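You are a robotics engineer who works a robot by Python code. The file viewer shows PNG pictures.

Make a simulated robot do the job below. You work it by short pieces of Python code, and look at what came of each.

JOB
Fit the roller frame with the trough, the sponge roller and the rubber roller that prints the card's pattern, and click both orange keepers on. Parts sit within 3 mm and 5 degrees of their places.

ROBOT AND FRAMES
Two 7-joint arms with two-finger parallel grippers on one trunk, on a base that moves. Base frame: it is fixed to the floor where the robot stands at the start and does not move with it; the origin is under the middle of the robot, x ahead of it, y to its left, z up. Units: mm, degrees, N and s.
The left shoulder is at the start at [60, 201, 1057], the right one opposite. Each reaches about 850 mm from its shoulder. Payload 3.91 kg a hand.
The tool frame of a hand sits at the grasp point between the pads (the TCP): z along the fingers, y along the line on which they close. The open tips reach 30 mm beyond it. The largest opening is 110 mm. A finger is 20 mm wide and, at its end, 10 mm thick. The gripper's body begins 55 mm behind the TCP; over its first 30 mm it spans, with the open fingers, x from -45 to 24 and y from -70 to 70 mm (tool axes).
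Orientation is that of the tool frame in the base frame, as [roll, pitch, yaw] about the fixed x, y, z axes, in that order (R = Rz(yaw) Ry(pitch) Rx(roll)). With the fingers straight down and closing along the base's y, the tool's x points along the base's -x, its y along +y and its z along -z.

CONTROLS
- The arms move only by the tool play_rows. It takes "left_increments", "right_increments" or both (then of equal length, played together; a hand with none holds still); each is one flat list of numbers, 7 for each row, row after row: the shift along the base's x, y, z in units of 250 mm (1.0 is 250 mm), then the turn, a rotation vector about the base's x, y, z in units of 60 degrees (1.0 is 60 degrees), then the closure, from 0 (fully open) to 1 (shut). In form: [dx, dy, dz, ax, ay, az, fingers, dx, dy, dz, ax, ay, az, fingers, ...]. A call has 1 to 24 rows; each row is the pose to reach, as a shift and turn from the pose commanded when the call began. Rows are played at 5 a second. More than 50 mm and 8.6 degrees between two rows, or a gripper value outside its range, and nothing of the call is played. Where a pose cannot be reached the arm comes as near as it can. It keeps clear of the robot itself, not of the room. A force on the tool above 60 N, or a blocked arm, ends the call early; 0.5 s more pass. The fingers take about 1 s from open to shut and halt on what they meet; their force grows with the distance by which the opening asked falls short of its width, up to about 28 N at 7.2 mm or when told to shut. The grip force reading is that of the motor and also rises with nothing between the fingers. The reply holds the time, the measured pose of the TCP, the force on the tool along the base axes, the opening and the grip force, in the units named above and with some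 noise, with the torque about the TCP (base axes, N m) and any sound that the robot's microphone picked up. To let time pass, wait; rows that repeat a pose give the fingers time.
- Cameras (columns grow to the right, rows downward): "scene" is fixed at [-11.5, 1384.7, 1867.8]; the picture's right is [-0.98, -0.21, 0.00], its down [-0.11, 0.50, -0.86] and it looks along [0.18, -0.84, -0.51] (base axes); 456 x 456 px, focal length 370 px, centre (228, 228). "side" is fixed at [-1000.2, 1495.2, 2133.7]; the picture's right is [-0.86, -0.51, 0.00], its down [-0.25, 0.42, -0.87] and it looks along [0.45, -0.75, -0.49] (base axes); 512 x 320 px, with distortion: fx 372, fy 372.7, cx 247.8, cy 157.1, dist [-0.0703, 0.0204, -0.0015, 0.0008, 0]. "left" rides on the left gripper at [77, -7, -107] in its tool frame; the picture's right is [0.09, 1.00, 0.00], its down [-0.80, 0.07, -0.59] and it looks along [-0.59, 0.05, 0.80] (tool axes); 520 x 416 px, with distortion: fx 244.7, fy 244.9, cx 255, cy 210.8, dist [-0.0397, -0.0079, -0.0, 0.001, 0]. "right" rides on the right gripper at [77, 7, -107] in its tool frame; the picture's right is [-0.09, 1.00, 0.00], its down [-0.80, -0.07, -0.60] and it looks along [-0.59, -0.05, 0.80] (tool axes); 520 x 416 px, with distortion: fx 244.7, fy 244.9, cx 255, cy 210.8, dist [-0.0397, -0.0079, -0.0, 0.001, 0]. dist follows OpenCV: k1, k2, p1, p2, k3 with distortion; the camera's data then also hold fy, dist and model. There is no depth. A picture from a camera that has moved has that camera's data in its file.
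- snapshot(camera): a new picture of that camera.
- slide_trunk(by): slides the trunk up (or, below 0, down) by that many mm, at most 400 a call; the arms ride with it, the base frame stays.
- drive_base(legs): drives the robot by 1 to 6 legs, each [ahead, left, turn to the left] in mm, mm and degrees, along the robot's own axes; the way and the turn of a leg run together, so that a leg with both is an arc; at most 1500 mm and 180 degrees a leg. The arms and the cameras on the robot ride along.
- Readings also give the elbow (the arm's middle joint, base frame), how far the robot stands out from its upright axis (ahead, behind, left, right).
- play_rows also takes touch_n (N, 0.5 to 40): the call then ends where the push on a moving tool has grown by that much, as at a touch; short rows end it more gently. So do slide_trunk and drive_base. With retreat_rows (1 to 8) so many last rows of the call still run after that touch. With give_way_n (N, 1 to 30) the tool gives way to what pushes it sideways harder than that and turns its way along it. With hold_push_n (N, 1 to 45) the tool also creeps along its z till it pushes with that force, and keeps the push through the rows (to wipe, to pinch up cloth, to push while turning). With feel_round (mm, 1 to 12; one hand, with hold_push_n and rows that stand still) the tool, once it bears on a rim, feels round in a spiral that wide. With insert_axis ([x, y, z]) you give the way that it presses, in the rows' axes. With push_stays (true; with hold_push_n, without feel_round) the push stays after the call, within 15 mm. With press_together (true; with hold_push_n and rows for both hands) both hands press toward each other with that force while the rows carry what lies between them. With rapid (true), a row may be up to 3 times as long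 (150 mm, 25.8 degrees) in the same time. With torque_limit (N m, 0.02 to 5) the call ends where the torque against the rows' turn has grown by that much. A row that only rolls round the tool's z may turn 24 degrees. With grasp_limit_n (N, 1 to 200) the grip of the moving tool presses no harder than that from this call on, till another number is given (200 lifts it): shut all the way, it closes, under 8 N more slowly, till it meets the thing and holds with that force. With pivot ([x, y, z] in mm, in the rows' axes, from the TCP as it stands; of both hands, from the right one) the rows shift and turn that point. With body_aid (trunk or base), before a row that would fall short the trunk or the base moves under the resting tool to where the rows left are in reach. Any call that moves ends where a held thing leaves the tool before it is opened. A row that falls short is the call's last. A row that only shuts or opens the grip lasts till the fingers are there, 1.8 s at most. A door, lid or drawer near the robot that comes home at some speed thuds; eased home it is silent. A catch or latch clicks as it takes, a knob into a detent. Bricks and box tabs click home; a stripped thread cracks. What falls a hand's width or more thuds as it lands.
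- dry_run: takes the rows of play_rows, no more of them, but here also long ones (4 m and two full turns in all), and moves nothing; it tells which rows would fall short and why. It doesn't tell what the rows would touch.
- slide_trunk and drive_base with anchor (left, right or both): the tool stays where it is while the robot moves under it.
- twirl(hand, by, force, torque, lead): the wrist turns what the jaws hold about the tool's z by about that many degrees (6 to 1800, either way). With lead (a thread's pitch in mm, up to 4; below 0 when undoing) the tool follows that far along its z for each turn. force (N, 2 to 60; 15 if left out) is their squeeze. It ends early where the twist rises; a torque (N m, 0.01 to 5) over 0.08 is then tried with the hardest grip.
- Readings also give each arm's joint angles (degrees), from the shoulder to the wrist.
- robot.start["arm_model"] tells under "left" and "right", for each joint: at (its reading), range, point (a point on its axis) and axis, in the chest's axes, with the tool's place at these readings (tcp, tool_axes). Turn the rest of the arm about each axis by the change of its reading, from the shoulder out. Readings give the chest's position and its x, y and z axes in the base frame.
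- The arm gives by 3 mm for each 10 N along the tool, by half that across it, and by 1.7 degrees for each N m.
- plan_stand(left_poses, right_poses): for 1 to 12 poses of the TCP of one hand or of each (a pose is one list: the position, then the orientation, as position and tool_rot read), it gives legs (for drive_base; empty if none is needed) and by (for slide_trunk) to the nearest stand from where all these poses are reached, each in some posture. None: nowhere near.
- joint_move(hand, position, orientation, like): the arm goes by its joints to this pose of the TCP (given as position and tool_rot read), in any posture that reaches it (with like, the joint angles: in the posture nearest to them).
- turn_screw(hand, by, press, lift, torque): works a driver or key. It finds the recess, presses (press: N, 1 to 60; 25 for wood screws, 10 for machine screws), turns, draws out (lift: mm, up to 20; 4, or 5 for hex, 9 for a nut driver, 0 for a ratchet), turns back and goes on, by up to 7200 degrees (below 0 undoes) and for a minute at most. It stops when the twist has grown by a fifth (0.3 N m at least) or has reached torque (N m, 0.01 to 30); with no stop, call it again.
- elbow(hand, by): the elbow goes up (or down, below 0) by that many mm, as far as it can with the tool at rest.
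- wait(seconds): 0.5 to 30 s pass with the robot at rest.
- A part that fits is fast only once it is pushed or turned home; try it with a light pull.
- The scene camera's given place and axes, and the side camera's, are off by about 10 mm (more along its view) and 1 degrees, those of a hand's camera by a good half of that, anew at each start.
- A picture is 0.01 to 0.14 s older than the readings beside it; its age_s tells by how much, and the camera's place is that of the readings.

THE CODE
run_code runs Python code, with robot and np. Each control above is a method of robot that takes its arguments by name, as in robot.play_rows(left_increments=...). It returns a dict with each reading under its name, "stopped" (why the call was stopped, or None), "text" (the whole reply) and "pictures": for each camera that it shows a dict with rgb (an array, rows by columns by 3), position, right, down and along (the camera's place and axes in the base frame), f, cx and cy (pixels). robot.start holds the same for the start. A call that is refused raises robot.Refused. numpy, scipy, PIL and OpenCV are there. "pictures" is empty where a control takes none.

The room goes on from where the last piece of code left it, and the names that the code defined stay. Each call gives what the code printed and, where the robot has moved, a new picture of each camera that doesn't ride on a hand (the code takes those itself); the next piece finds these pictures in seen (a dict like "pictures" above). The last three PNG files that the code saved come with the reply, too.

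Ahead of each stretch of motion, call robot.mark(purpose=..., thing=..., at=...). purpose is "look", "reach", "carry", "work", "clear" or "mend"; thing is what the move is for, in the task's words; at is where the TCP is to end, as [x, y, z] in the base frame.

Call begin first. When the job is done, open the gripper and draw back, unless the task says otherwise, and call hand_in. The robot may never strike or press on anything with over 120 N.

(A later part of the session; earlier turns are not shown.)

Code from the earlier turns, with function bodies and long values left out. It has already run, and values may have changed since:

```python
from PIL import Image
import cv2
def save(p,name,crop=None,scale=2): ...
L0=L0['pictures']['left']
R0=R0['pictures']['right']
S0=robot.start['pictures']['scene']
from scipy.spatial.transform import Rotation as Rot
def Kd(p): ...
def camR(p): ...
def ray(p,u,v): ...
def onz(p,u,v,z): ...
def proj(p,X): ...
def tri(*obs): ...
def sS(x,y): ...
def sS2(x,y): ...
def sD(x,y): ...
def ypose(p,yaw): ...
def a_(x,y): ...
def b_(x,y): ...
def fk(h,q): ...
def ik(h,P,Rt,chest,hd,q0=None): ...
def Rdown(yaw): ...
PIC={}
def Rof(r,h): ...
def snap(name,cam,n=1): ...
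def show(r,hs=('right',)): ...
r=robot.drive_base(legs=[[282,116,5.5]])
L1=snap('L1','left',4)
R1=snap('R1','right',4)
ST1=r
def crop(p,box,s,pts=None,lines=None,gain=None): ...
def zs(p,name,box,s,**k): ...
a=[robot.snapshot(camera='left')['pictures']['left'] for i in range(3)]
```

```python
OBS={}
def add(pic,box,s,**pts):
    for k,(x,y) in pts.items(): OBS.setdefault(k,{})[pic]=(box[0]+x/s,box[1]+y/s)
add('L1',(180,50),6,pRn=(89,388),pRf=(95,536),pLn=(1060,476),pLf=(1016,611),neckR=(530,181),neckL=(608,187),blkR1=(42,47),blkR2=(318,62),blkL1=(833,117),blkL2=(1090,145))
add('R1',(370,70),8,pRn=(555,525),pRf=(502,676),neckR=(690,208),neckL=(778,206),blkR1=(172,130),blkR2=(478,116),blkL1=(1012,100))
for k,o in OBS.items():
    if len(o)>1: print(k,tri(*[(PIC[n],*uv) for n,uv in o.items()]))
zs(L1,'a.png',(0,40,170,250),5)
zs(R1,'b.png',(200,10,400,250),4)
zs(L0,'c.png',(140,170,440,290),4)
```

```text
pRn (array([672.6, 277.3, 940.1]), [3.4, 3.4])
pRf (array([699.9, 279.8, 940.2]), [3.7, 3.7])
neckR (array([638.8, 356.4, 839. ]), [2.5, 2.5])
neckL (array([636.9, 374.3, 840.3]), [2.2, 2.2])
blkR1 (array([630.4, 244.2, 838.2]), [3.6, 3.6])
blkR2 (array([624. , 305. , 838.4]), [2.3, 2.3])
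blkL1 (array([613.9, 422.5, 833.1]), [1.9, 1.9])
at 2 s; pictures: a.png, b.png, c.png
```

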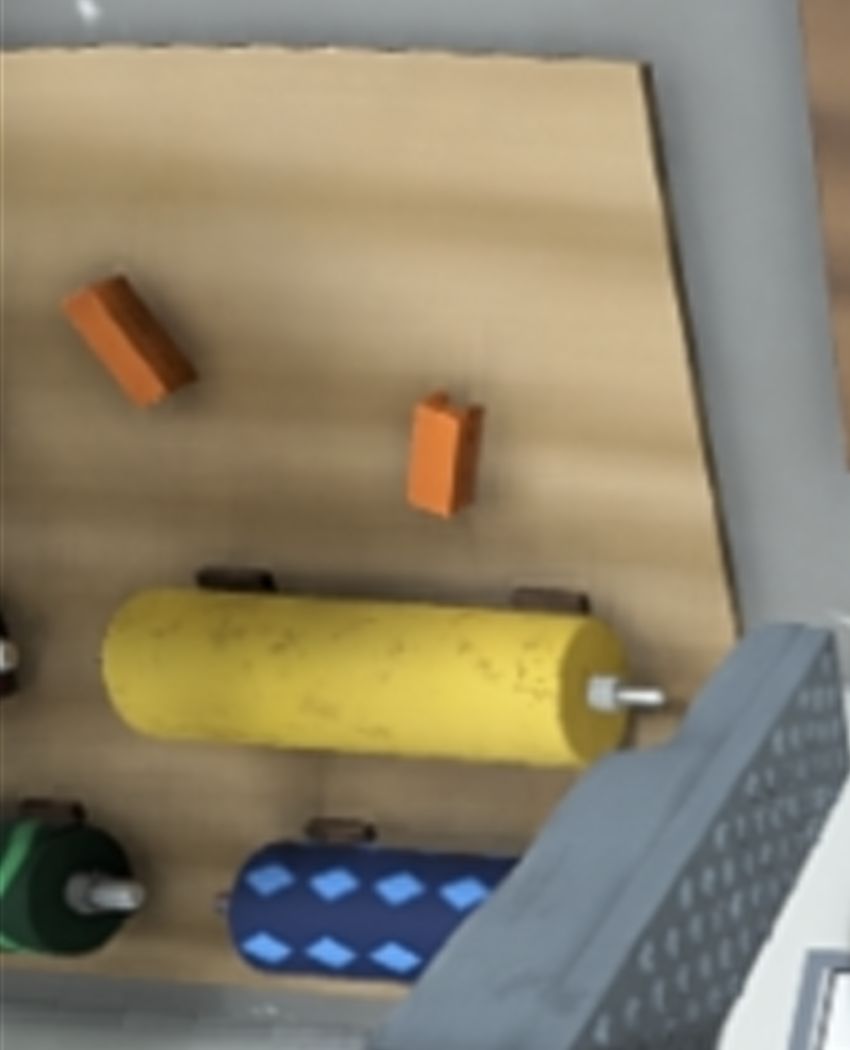

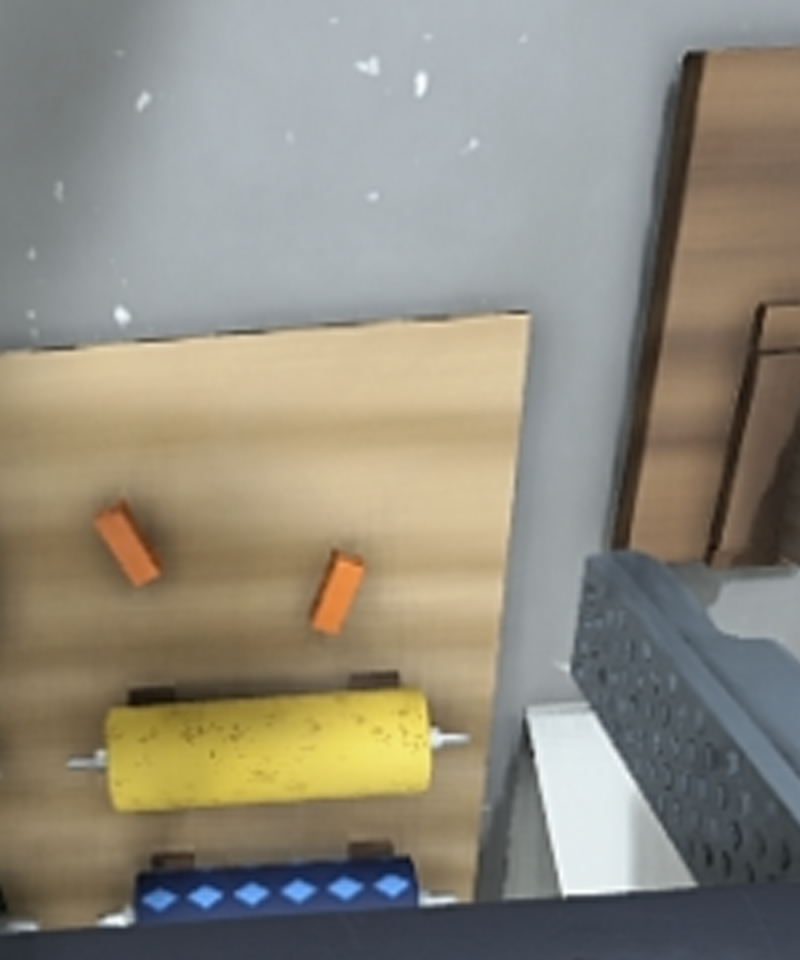

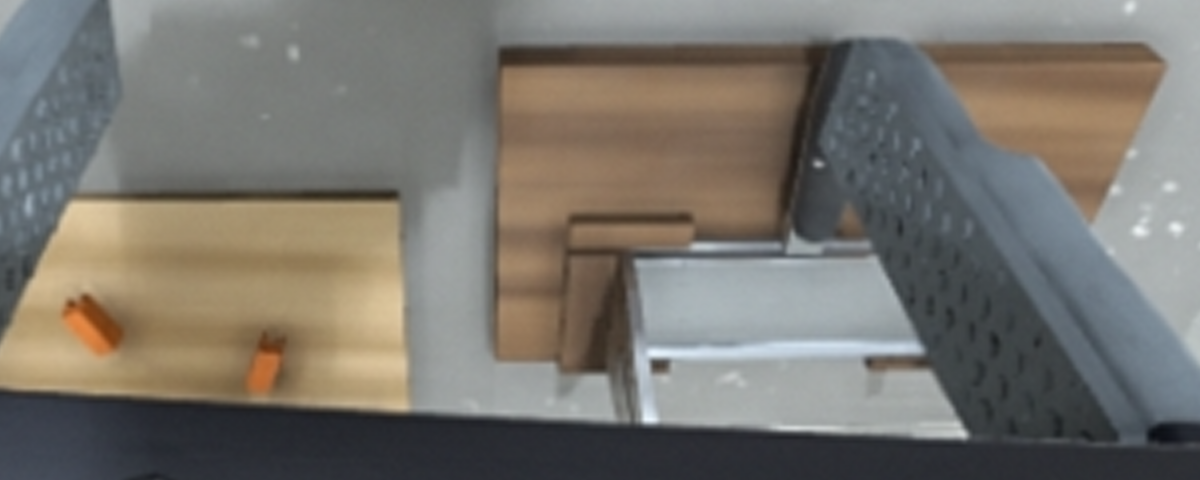

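```python
add('L1',(0,40),5,mat=(641,64),yL=(663,697),k1=(435,459),k2=(112,347),d1=(269,880),d2=(334,884),d3=(398,888),spA=(88,9))
add('R1',(200,10),4,mat=(529,315),yL=(468,739),yR=(68,765),k1=(337,595),k2=(127,548),d1=(158,900),d2=(205,896),d3=(251,893),spA=(122,315),spB=(421,84),spC=(369,66),spD=(472,145),spE=(373,196),brdR=(704,52))
add('L0',(140,170),4,mat=(398,200),k1=(264,372),k2=(87,333),spB=(293,52),spC=(250,41),spD=(341,90),spE=(265,116),brdR=(500,66),blkR1=(568,224),blkR2=(693,223))
for k,o in OBS.items():
    if len(o)>1: print(k,tri(*[(PIC[n],*uv) for n,uv in o.items()]))
for z in (835,845):
    c=np.array([onz(R1,85+x/5,120+y/5,z) for x,y in [(55,166),(503,108),(543,265),(124,308)]]);print(c,c.mean(0),np.linalg.norm(c-np.roll(c,-1,0),axis=1))
for k in ('pRn','pRf','pLn','pLf'): print(k,onz(L1,*OBS[k]['L1'],940))
for n,st in (('L0',robot.start),('R0',robot.start),('L1',ST1),('R1',ST1)):
    h=PIC[n]['cam'];PIC[n]['P']=np.array(st[h+'_position']);PIC[n]['R']=Rof(st,h)
CMD={h:(np.array(r[h+'_position']),Rof(r,h)) for h in ('left','right')}
G={'left':0.,'right':0.};LAST=r
def sync(h): CMD[h]=(np.array(LAST[h+'_position']),Rof(LAST,h))
def path(h,wps,n=None,step=42,astep=7.5,ease=True,rnd=0):
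    # wps: list of (P,R,grip); returns list of absolute (P,R,g)
    W=[(CMD[h][0],CMD[h][1],G[h])]
    for P,R,g in wps: W.append((np.array(P,float),W[-1][1] if R is None else R,W[-1][2] if g is None else g))
    V=np.array([np.r_[P,Rot.from_matrix(R@W[0][1].T).as_rotvec(degrees=True),g] for P,R,g in W])
    d=np.maximum(np.maximum(np.linalg.norm(np.diff(V[:,:3],axis=0),axis=1)/step,np.linalg.norm(np.diff(V[:,3:6],axis=0),axis=1)/astep),1e-3)
    s=np.r_[0,np.cumsum(d)]
    if n is None: n=max(1,int(np.ceil(s[-1]+(1 if ease and s[-1]>1 else 0))))
    w=np.ones(n)
    if ease and n>2: w[0]=w[-1]=0.5
    u=np.cumsum(w)/w.sum()*s[-1]
    out=[]
    for x in u:
        k=min(rnd,x,s[-1]-x);xs=x+np.linspace(-k,k,9)
        v=np.array([np.interp(xs,s,V[:,j]).mean() for j in range(7)])
        out.append((v[:3],Rot.from_rotvec(v[3:6],degrees=True).as_matrix()@W[0][1],float(np.clip(v[6],0,1))))
    return out
def rows(h,pa): return [float(x) for P,R,g in pa for x in np.r_[(P-CMD[h][0])/250,Rot.from_matrix(R@CMD[h][1].T).as_rotvec(degrees=True)/60,g]]
def play(paths,dry=False,**kw):
    global LAST
    a={h+'_increments':rows(h,pa) for h,pa in paths.items()}
    if dry: print(robot.dry_run(**a)['text']);return
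    r=robot.play_rows(**a,**kw);LAST=r
    for h,pa in paths.items():
        G[h]=pa[-1][2]
        if r['stopped']: sync(h)
        else: CMD[h]=(pa[-1][0],pa[-1][1])
    show(r,tuple(paths));return r
def snp(name,cam,n=4):
    p=snap(name,cam,n);p['P']=np.array(LAST[cam+'_position']);p['R']=Rof(LAST,cam);p['w']=LAST[cam+'_gripper_width']
    print(name,'cam in tool',p['R'].T@(p['position']-p['P']));return p
def Rtool(yaw,pitch=0,roll=0): return Rot.from_euler('xyz',[180+roll,pitch,yaw],degrees=True).as_matrix()
RL=Rtool(110,34);print(RL*100)
pl=path('left',[((598,590,1030),RL,0)],n=14);pr=path('right',[((790,-135,960),Rtool(-84.5),0)],n=14)
play({'left':pl,'right':pr},dry=True)
```

```text
pRn (array([672.6, 277.3, 940.1]), [3.4, 3.4])
pRf (array([699.9, 279.8, 940.2]), [3.7, 3.7])
neckR (array([638.8, 356.4, 839. ]), [2.5, 2.5])
neckL (array([636.9, 374.3, 840.3]), [2.2, 2.2])
blkR1 (array([630.7, 244.6, 846.4]), [2.7, 6.4, 4.1])
blkR2 (array([624.2, 304.6, 847.1]), [1.6, 5.6, 4.3])
blkL1 (array([613.9, 422.5, 833.1]), [1.9, 1.9])
mat (array([640. , 159.7, 825.9]), [2.3, 6.6, 4.8])
yL (array([830.5, 156.6, 842.9]), [3.8, 3.8])
k1 (array([757.7,  90.3, 840.9]), [3.1, 8.3, 5.7])
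k2 (array([735.4,  -5.2, 842.5]), [3.9, 8.0, 4.8])
d1 (array([932. ,  -1. , 853.5]), [5.1, 5.1])
d2 (array([928.8,  25. , 853.6]), [5.2, 5.2])
d3 (array([926. ,  50.3, 853.8]), [5.0, 5.0])
spA (array([644.1, -10.1, 813. ]), [5.1, 5.1])
spB (array([560.4, 106.7, 824.3]), [4.7, 4.7])
spC (array([555.4,  87.4, 825.9]), [4.8, 4.8])
spD (array([579.3, 128.6, 823.3]), [5.1, 5.1])
spE (array([596.5,  92.8, 824.7]), [4.9, 4.9])
brdR (array([548. , 200.2, 843.2]), [4.6, 4.6])
[[ 742.8 -263.2  835. ]
 [ 721.5  -91.7  835. ]
 [ 783.7  -85.9  835. ]
 [ 803.  -257.1  835. ]] [ 762.7 -174.5  835. ] [172.9  62.4 172.3  60.5]
[[ 738.5 -256.2  845. ]
 [ 717.7  -88.7  845. ]
 [ 778.4  -83.1  845. ]
 [ 797.3 -250.2  845. ]] [ 758.  -169.6  845. ] [168.7  60.9 168.2  59.1]
pRn [676.2 277.  940. ]
pRf [704.  279.5 940. ]
pLn [658.5 458.2 940. ]
pLf [685.6 460.8 940. ]
[[-28.4  94.   19.1]
 [ 77.9  34.2 -52.5]
 [-55.9   0.  -82.9]]
every row is in reach
at 2 s; pictures: scene, side
```

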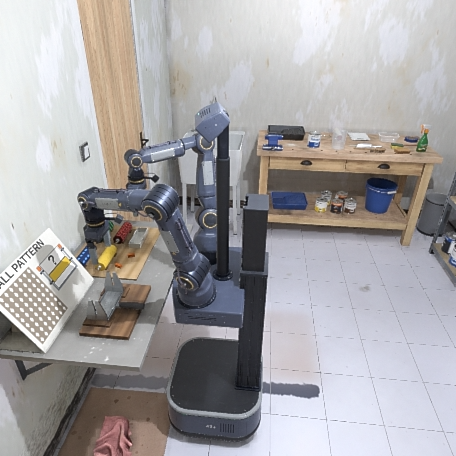

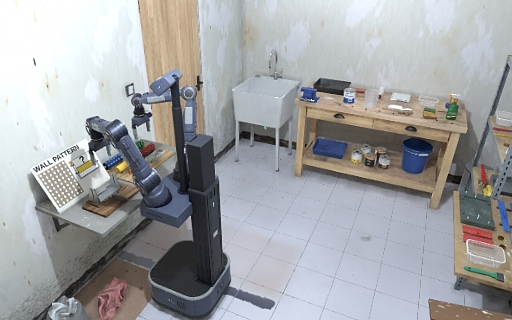

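```python
pl=path('left',[((598,600,1035),RL,0)],n=13);pr=path('right',[((760,-183,965),Rtool(-83.5),0.05)],n=13)
robot.mark(purpose='reach',thing='trough',at=[760,-183,965])
r=play({'left':pl[:7],'right':pr[:7]})
L2=snp('L2','left');R2=snp('R2','right')
r=play({'left':pl[7:],'right':pr[7:]})
L3=snp('L3','left');R3=snp('R3','right')
full=(0,0,520,300)
Image.fromarray(np.vstack([crop(L2,full,2),crop(R2,full,2)])).save('a.png')
zs(L3,'b.png',full,2.5);zs(R3,'c.png',full,2.5)
print(r['chest position'])
```

```text
t 5.0 stopped None
left [628.6, 481.8, 1071.4] [-174.1, 18.6, 146.3] F [0.0, 0.2, -0.7] T [0.03, -0.02, -0.02] w 110.0 0.1
right [703.0, -85.8, 1049.2] [179.7, -0.3, -125.0] F [0.0, 0.4, -0.2] T [-0.02, -0.01, 0.02] w 110.2 0.1
  | left joints allow a turn about the tool's z of: [110.0, -230.0]
  | right joints allow a turn about the tool's z of: [210.0, -140.0]
L2 cam in tool [  80.1   -5.6 -104.9]
R2 cam in tool [  77.4    6.4 -106.8]
t 7.1 stopped None
left [597.4, 600.8, 1033.7] [179.8, 34.0, 110.0] F [-0.2, 0.6, 0.6] T [0.0, -0.01, 0.03] w 110.0 0.0
right [758.7, -183.1, 965.7] [179.8, -0.1, -83.4] F [-1.2, -0.1, -0.3] T [-0.01, 0.0, 0.05] w 104.0 0.0
  | left joints allow a turn about the tool's z of: [40.0, -330.0]
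  | right joints allow a turn about the tool's z of: [330.0, -90.0]
L3 cam in tool [  78.3   -7.7 -105.7]
R3 cam in tool [  77.3    8.5 -106.2]
[278.8, 129.7, 1057.2]
at 7 s; pictures: scene, side, a.png, b.png, c.png
```

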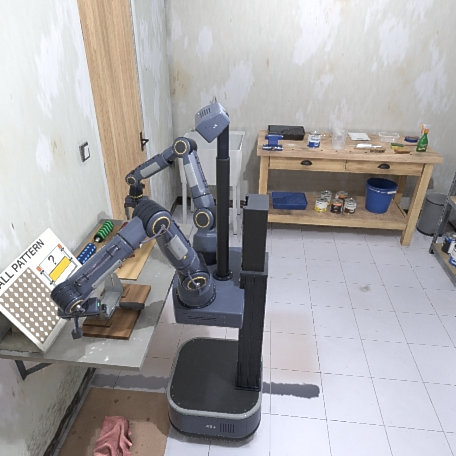

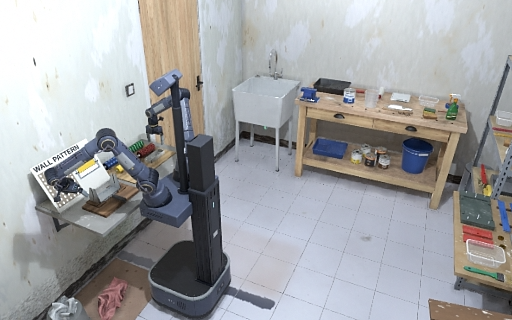

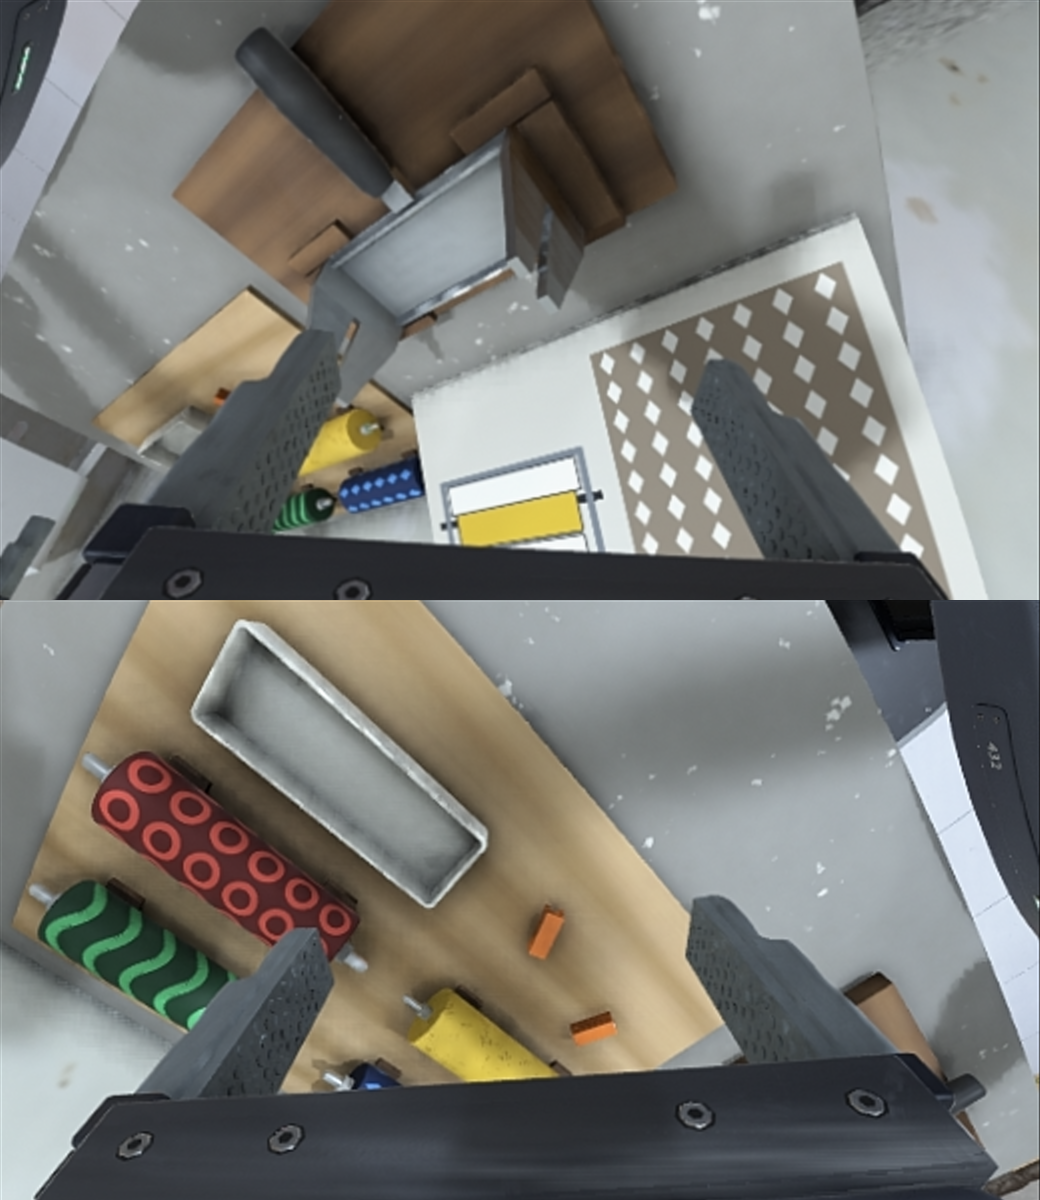

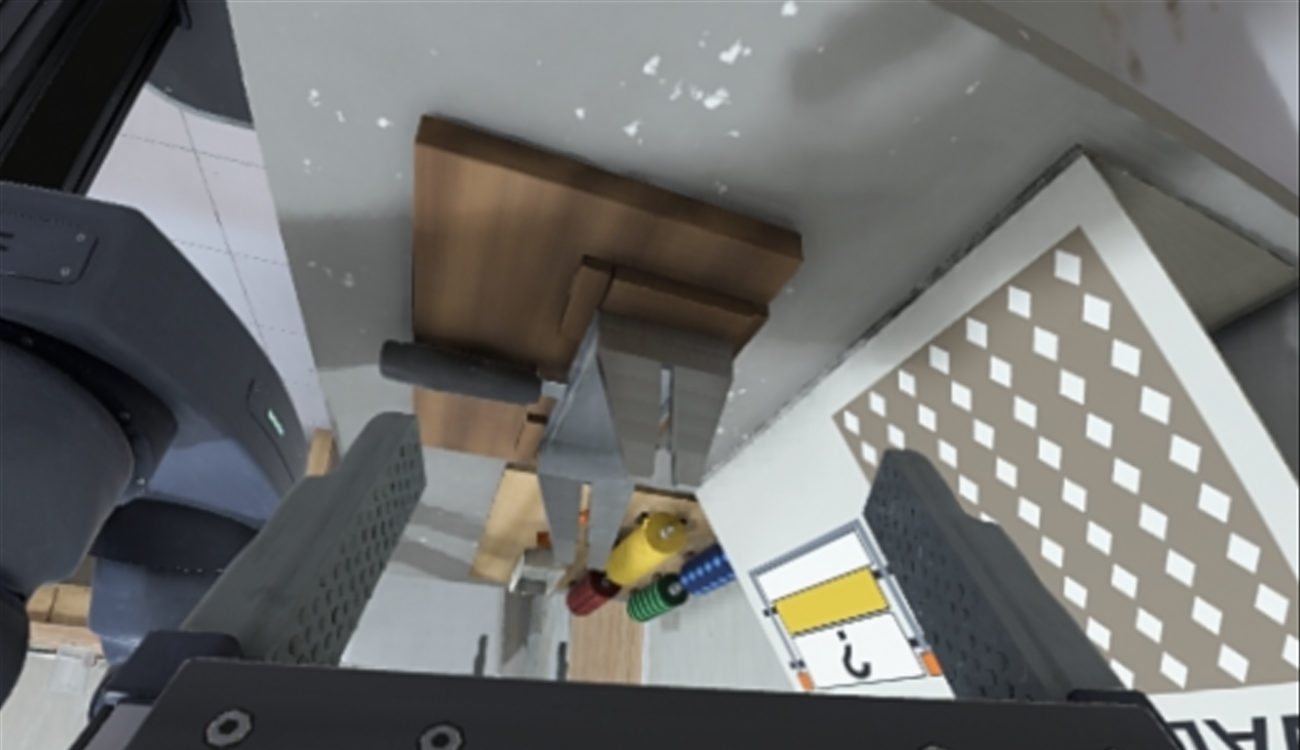

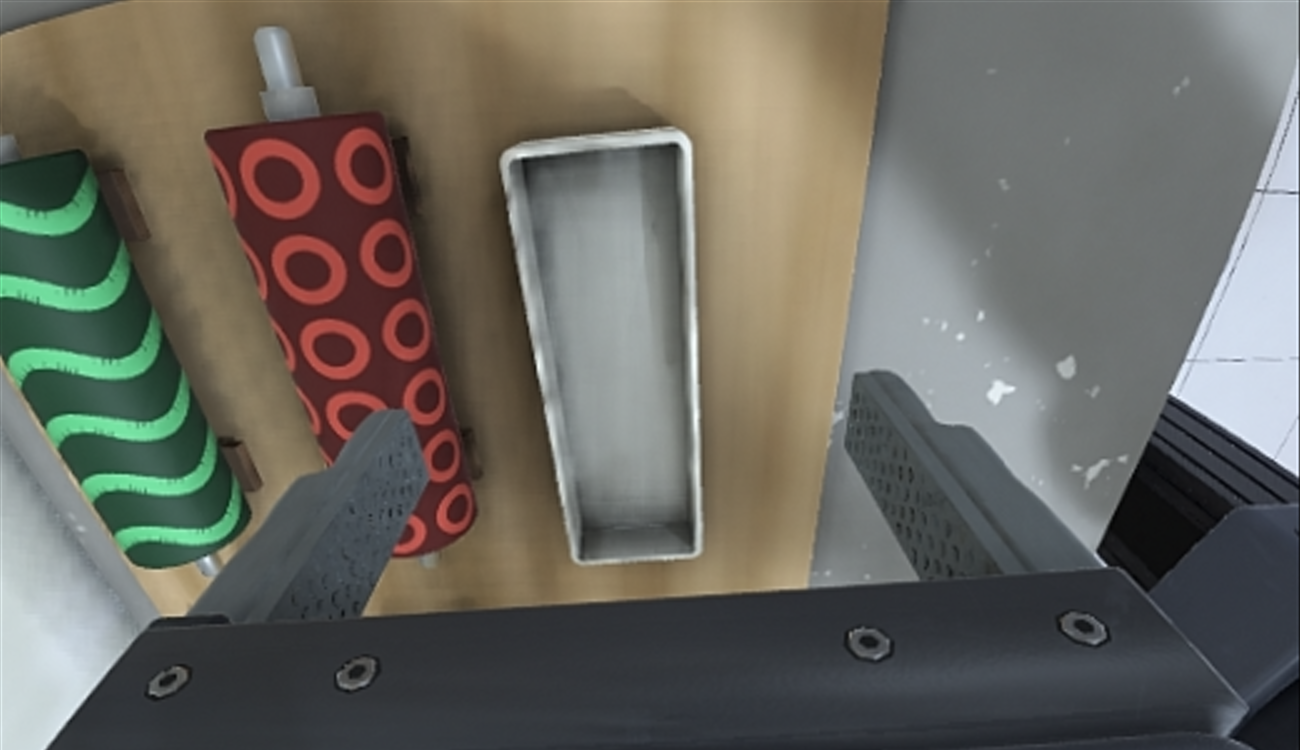

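```python
def rect(p,z,xr,yr,res=1.0):
    xs=np.arange(xr[0],xr[1],res);ys=np.arange(yr[0],yr[1],res)
    Y,X=np.meshgrid(ys,xs);P=np.stack([X,Y,np.full(X.shape,float(z))],-1).reshape(-1,3)
    uv=prj(p,P).astype(np.float32).reshape(X.shape+(2,))
    return cv2.remap(np.asarray(p['rgb'],np.float32),uv[...,0],uv[...,1],cv2.INTER_CUBIC)
def prj(p,X):
    X=np.atleast_2d(np.asarray(X,float));K,d=Kd(p)
    c=(X-p['position'])@camR(p).T;x=c[:,0]/c[:,2];y=c[:,1]/c[:,2];r2=x*x+y*y
    k=1+d[0]*r2+d[1]*r2*r2
    u=K[0,0]*(x*k+2*d[2]*x*y+d[3]*(r2+2*x*x))+K[0,2];v=K[1,1]*(y*k+d[2]*(r2+2*y*y)+2*d[3]*x*y)+K[1,2]
    bad=(c[:,2]<=0)|(r2>3);u[bad]=-999;v[bad]=-999
    return np.stack([u,v],1)
def u8(a): return np.clip(a,0,255).astype(np.uint8)
Image.fromarray(u8(np.vstack([rect(PIC[n],812,(440,800),(-380,660)) for n in ('R0','R1','R2','R3')]))).save('a.png')
Image.fromarray(u8(np.vstack([rect(PIC[n],812,(440,800),(-380,660)) for n in ('L0','L1','L2','L3')]))).save('b.png')
```

```text
at 7 s; pictures: a.png, b.png
```

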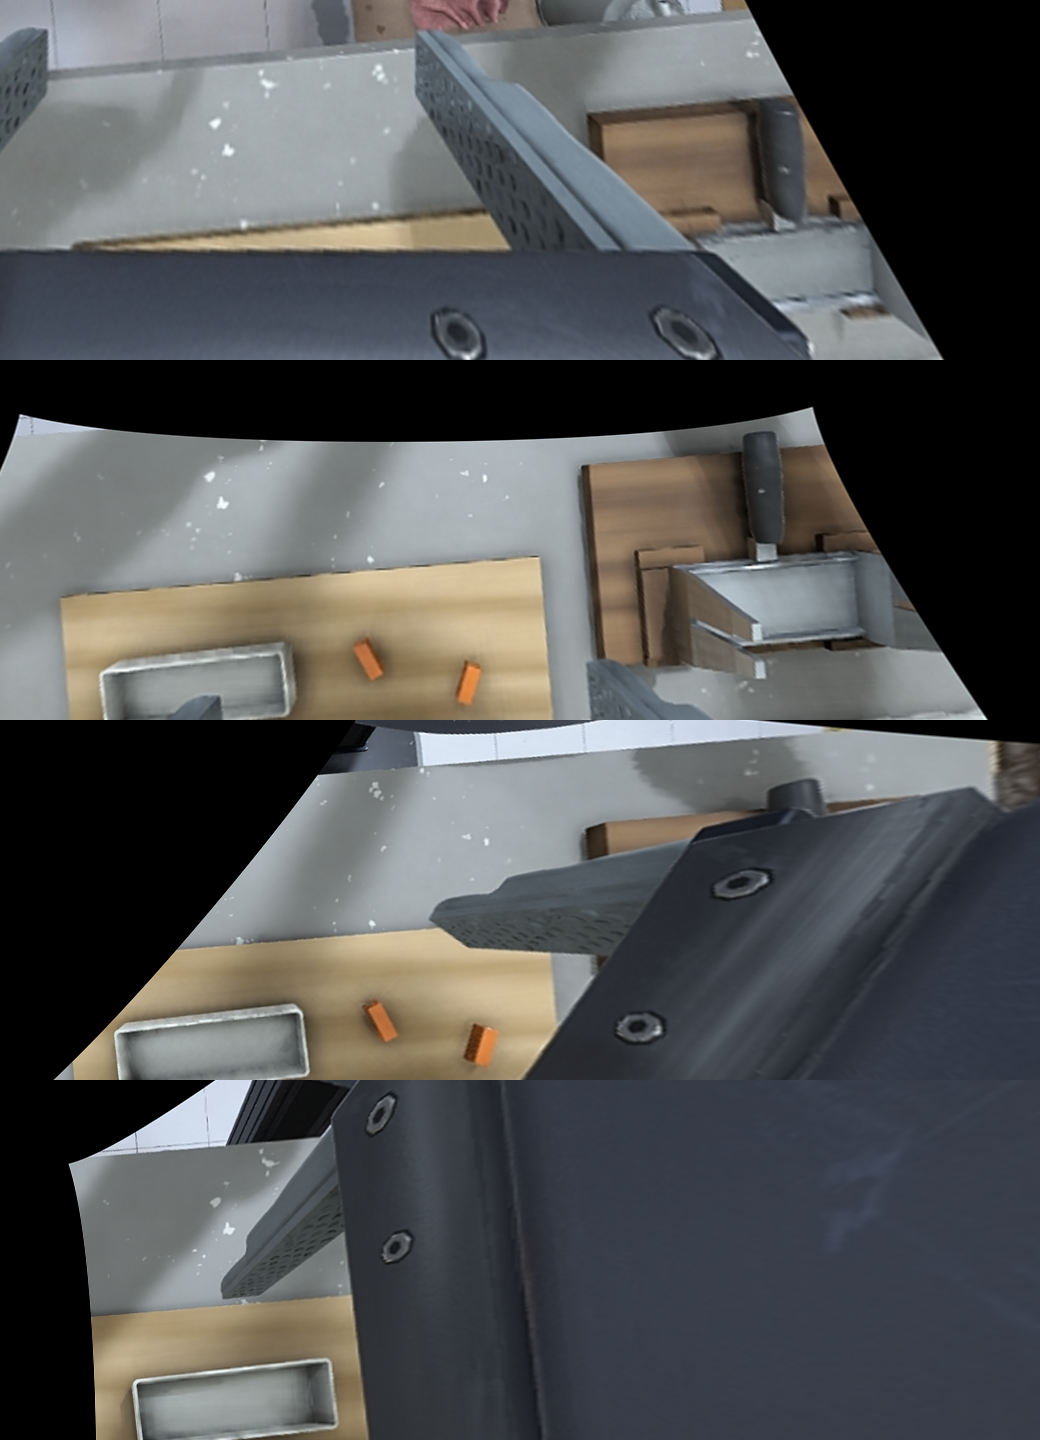

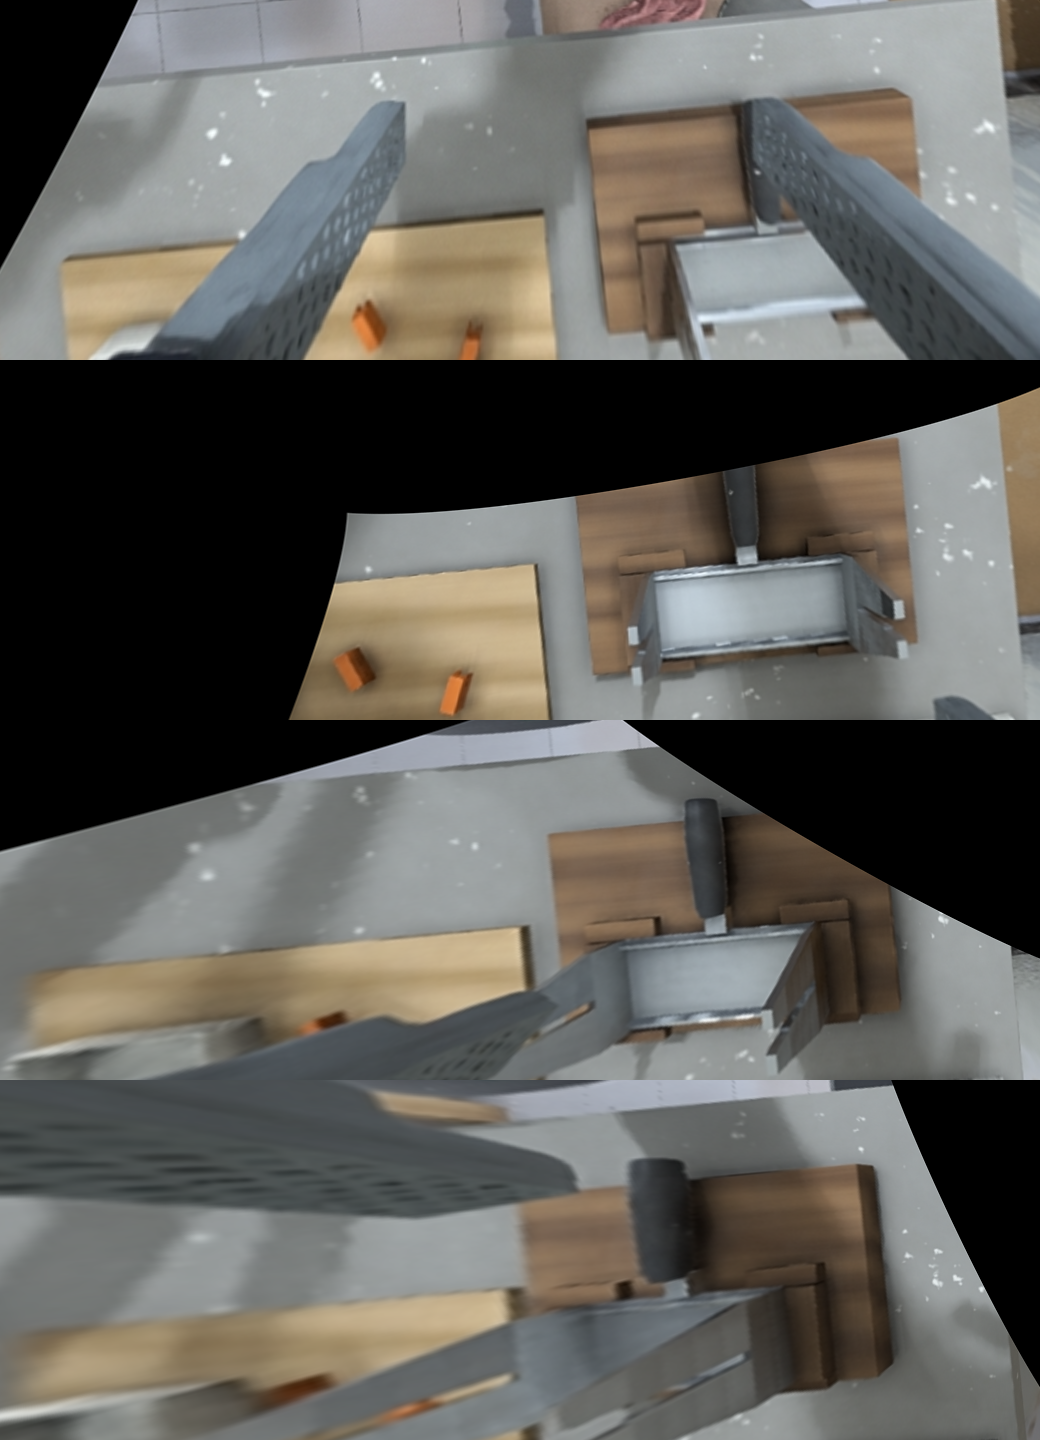

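```python
SP={'R0':dict(s1=(216,123),s2=(228,150),s3=(268,84),s4=(244,224)),
'R1':dict(s1=(209,477),s2=(222,503),s4=(238,577),spA=(370,559),spC=(466,473),spB=(485,478),spD=(508,501),spE=(471,519),s6=(348,516)),
'R2':dict(s4=(240,940),spA=(372,923),spC=(467,836),spB=(486,841),s5=(376,791),s6=(349,880),s8=(423,773)),
'R3':dict(s1=(215,1202),s2=(228,1229),s3=(268,1162)),
'L0':dict(s1=(211,133),s2=(225,160),s3=(264,93),s5=(377,79),s8=(426,60),spC=(470,124),spB=(489,130),s7=(758,54),t1=(987,127),t2=(950,201),t3=(947,172),t4=(970,196),t5=(972,172),t6=(877,69)),
'L1':dict(spA=(368,569),t1=(983,483),t2=(949,556),t3=(945,527),t4=(967,551),t5=(969,527),t7=(922,529),t8=(916,508)),
'L2':dict(s1=(194,848),s2=(207,875),s5=(361,795),s8=(408,777),spC=(455,841),spB=(474,846),spA=(360,930),t2=(943,918)),
'L3':dict(t2=(936,1283),t3=(932,1254),t4=(954,1278),t5=(956,1254),t7=(909,1255),t8=(903,1235),t6=(855,1149),s7=(740,1134))}
for n,d in SP.items():
    p=PIC[n];g=rect(p,812,(440,800),(-380,660)).mean(2)
    if n=='L3': Image.fromarray(u8(cv2.resize(g[0:300,700:1040],None,fx=3,fy=3))).save('a.png')
    if n=='L1': Image.fromarray(u8(cv2.resize(g[0:300,700:1040],None,fx=3,fy=3))).save('b.png')
zs(L3,'c.png',(190,90,330,240),7)
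```

```text
at 7 s; pictures: b.png, a.png, c.png
```

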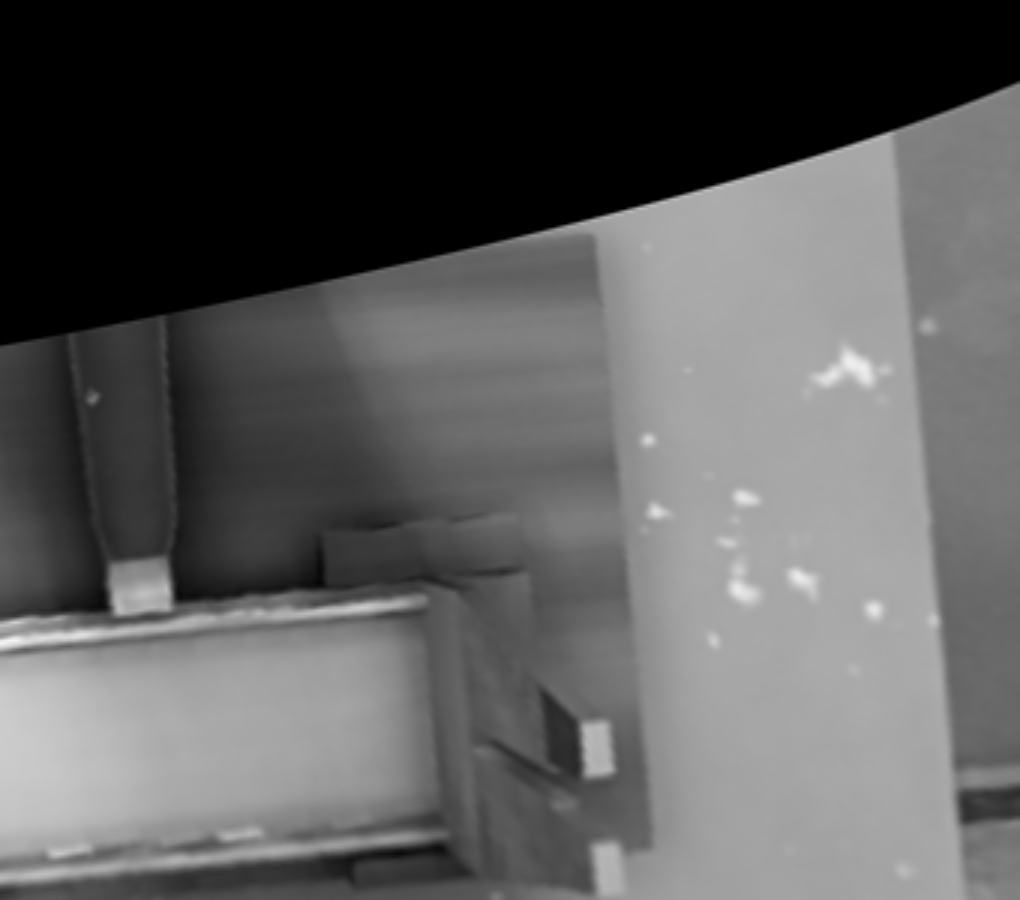

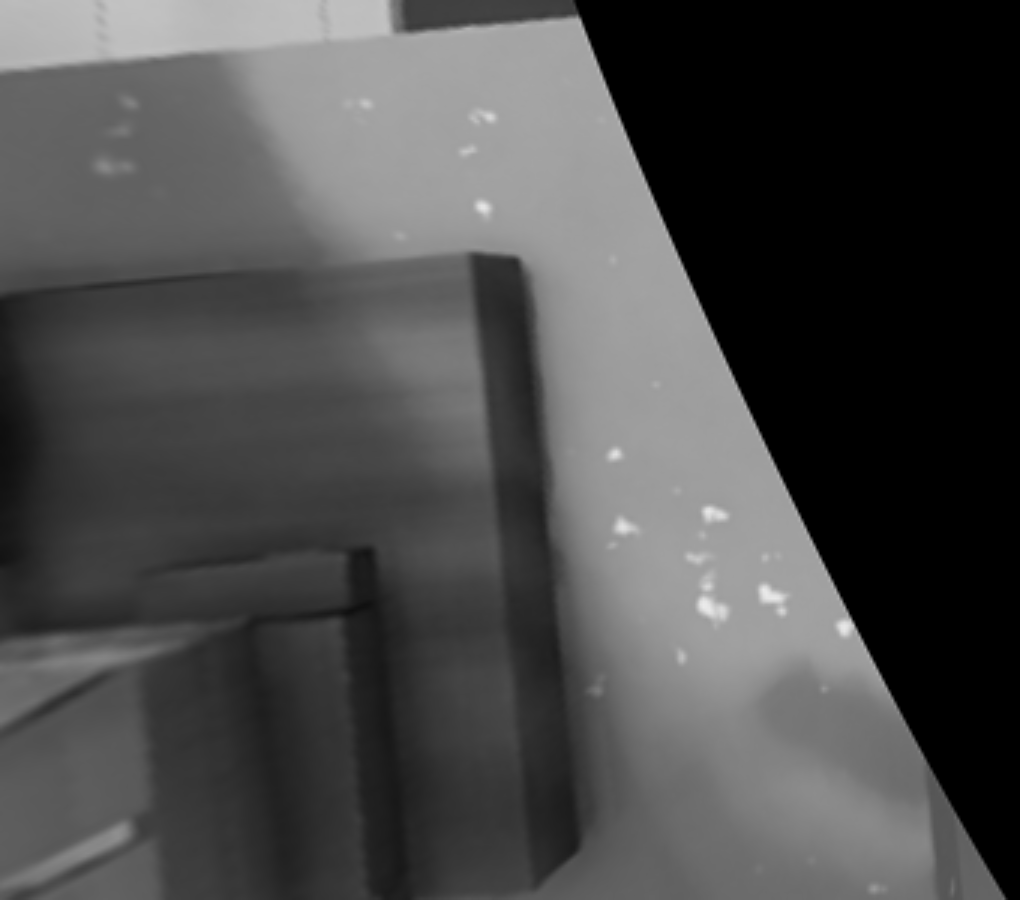

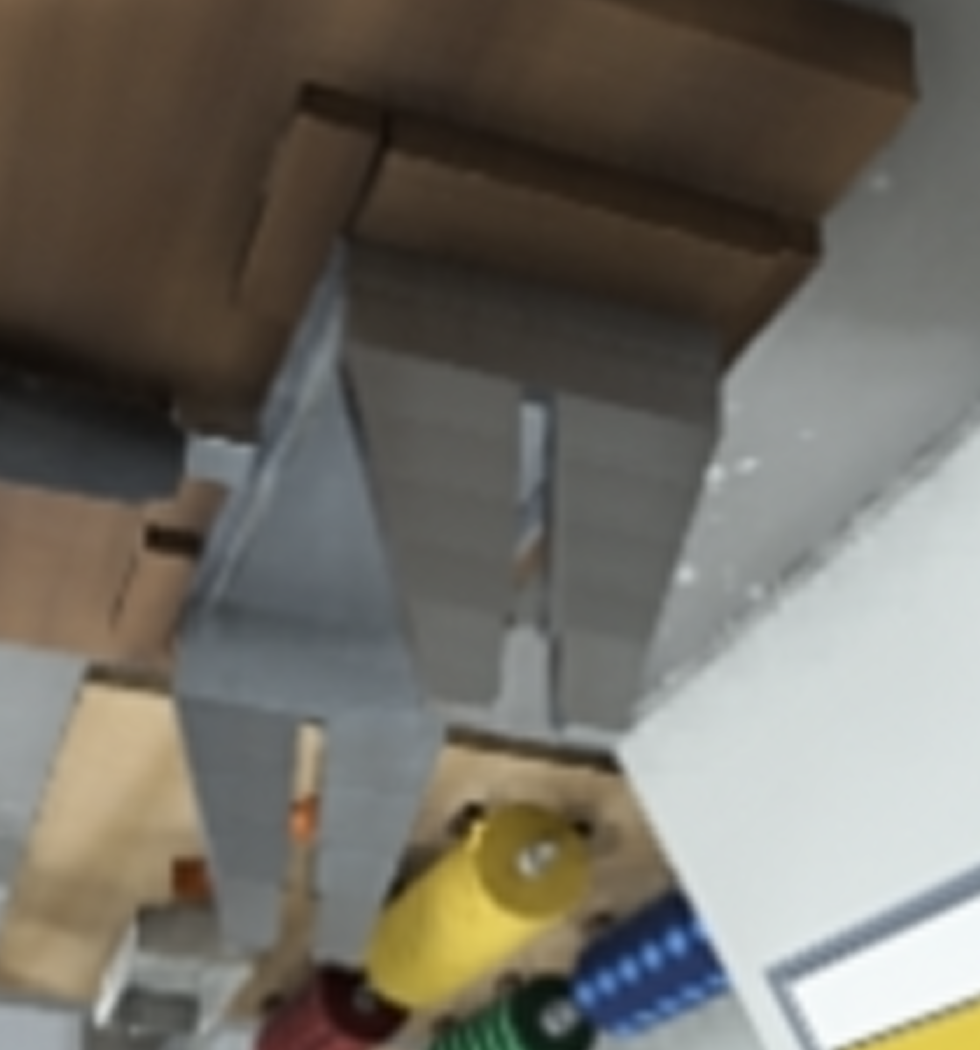

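```python
SP['L1']=dict(spA=(368,569),t1=(983,123),t2=(947,197),t3=(948,166),t4=(967,193),t7=(919,170),t8=(916,146),t9=(991,203))
SP['L3']=dict(t2=(937,203),t3=(938,171),t4=(957,199),t7=(908,175),t8=(905,151),t6=(861,69),s7=(737,55))
SP['L0'].pop('t5');SP['L0'].update(t3=(951,170),t9=(994,207))
TABLE=set()
for n,d in SP.items():
    p=PIC[n];g=rect(p,812,(440,800),(-380,660)).mean(2)
    for k,(c,rw) in d.items():
        rw%=360;c0,r0=c,rw
        for it in range(3):
            w=12 if k in('t1','s3','s5') else 7
            ci,ri=int(round(c)),int(round(rw));a=g[ri-w:ri+w+1,ci-w:ci+w+1];a=a-np.median(a);a=np.clip(a-0.35*a.max(),0,None)
            yy,xx=np.mgrid[-w:w+1,-w:w+1];c=ci+(a*xx).sum()/a.sum();rw=ri+(a*yy).sum()/a.sum()
        if np.hypot(c-c0,rw-r0)>3: print('moved',n,k,c-c0,rw-r0)
        OBS.setdefault(k,{})[n]=tuple(prj(p,[440+rw,-380+c,812])[0]);TABLE.add(k)
def blob(n,k,u,v,w=5,ch=None):
    g=PIC[n]['rgb'].mean(2) if ch is None else PIC[n]['rgb']@np.array(ch,float)
    for it in range(4):
        ci,ri=int(round(u)),int(round(v));a=g[ri-w:ri+w+1,ci-w:ci+w+1];a=a-np.percentile(a,10);a=np.clip(a-0.35*a.max(),0,0.4*a.max())
        yy,xx=np.mgrid[-w:w+1,-w:w+1];u=ci+(a*xx).sum()/a.sum();v=ri+(a*yy).sum()/a.sum()
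    OBS.setdefault(k,{})[n]=(u,v)
# card diamonds: column i (from the diagram side), row j (from the bottom)
for n,s,oy,w,d in [('L1',2,0,6,dict(c00=(574,410),c01=(574,436),c02=(575,464),c03=(575,493),c10=(604,412),c20=(635,414),c30=(666,416),c31=(668,442),c33=(672,498))),
   ('L2',2,0,6,dict(c00=(607,364),c01=(614,392),c02=(621,421),c03=(628,451),c10=(637,353),c20=(670,341),c30=(704,328),c40=(742,315),c50=(782,300),c60=(825,285),c61=(837,320))),
   ('L3',2.5,0,7,dict(c60=(1067,266),c61=(1096,311),c50=(1019,301),c40=(976,331),c30=(939,359),c20=(906,382),c31=(961,396),c33=(1006,472))),
   ('R1',2,0,5,dict(c00=(899,396),c10=(924,394),c20=(948,392),c01=(909,420)))]:
    for k,(x,y) in d.items(): blob(n,k,x/s,y/s,w)
add('R1',(85,120),5,rgA=(461,384),rgB=(466,448),rgC=(400,453),tr1=(59,168),tr2=(499,111),tr3=(538,261),tr4=(127,304))
add('R2',(0,-300),2,rgA=(337,920),k1=(594,1032),k2=(544,937),yR=(407,1000))
zs(R2,'a.png',(30,0,330,250),4)
zs(R1,'b.png',(85,125,215,230),8)
zs(L2,'c.png',(130,20,350,220),5)
```

```text
moved R1 spD -1.349317974507926 -4.173901462665697
moved R1 spE -1.0204549952666753 -3.8438195526472896
moved R2 s8 3.9102775931465317 -10.46993656342876
moved L0 s7 -4.4284910035579514 3.013684834577461
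moved L2 s8 0.2327967381204985 -3.9315497031318856
at 7 s; pictures: a.png, b.png, c.png
```

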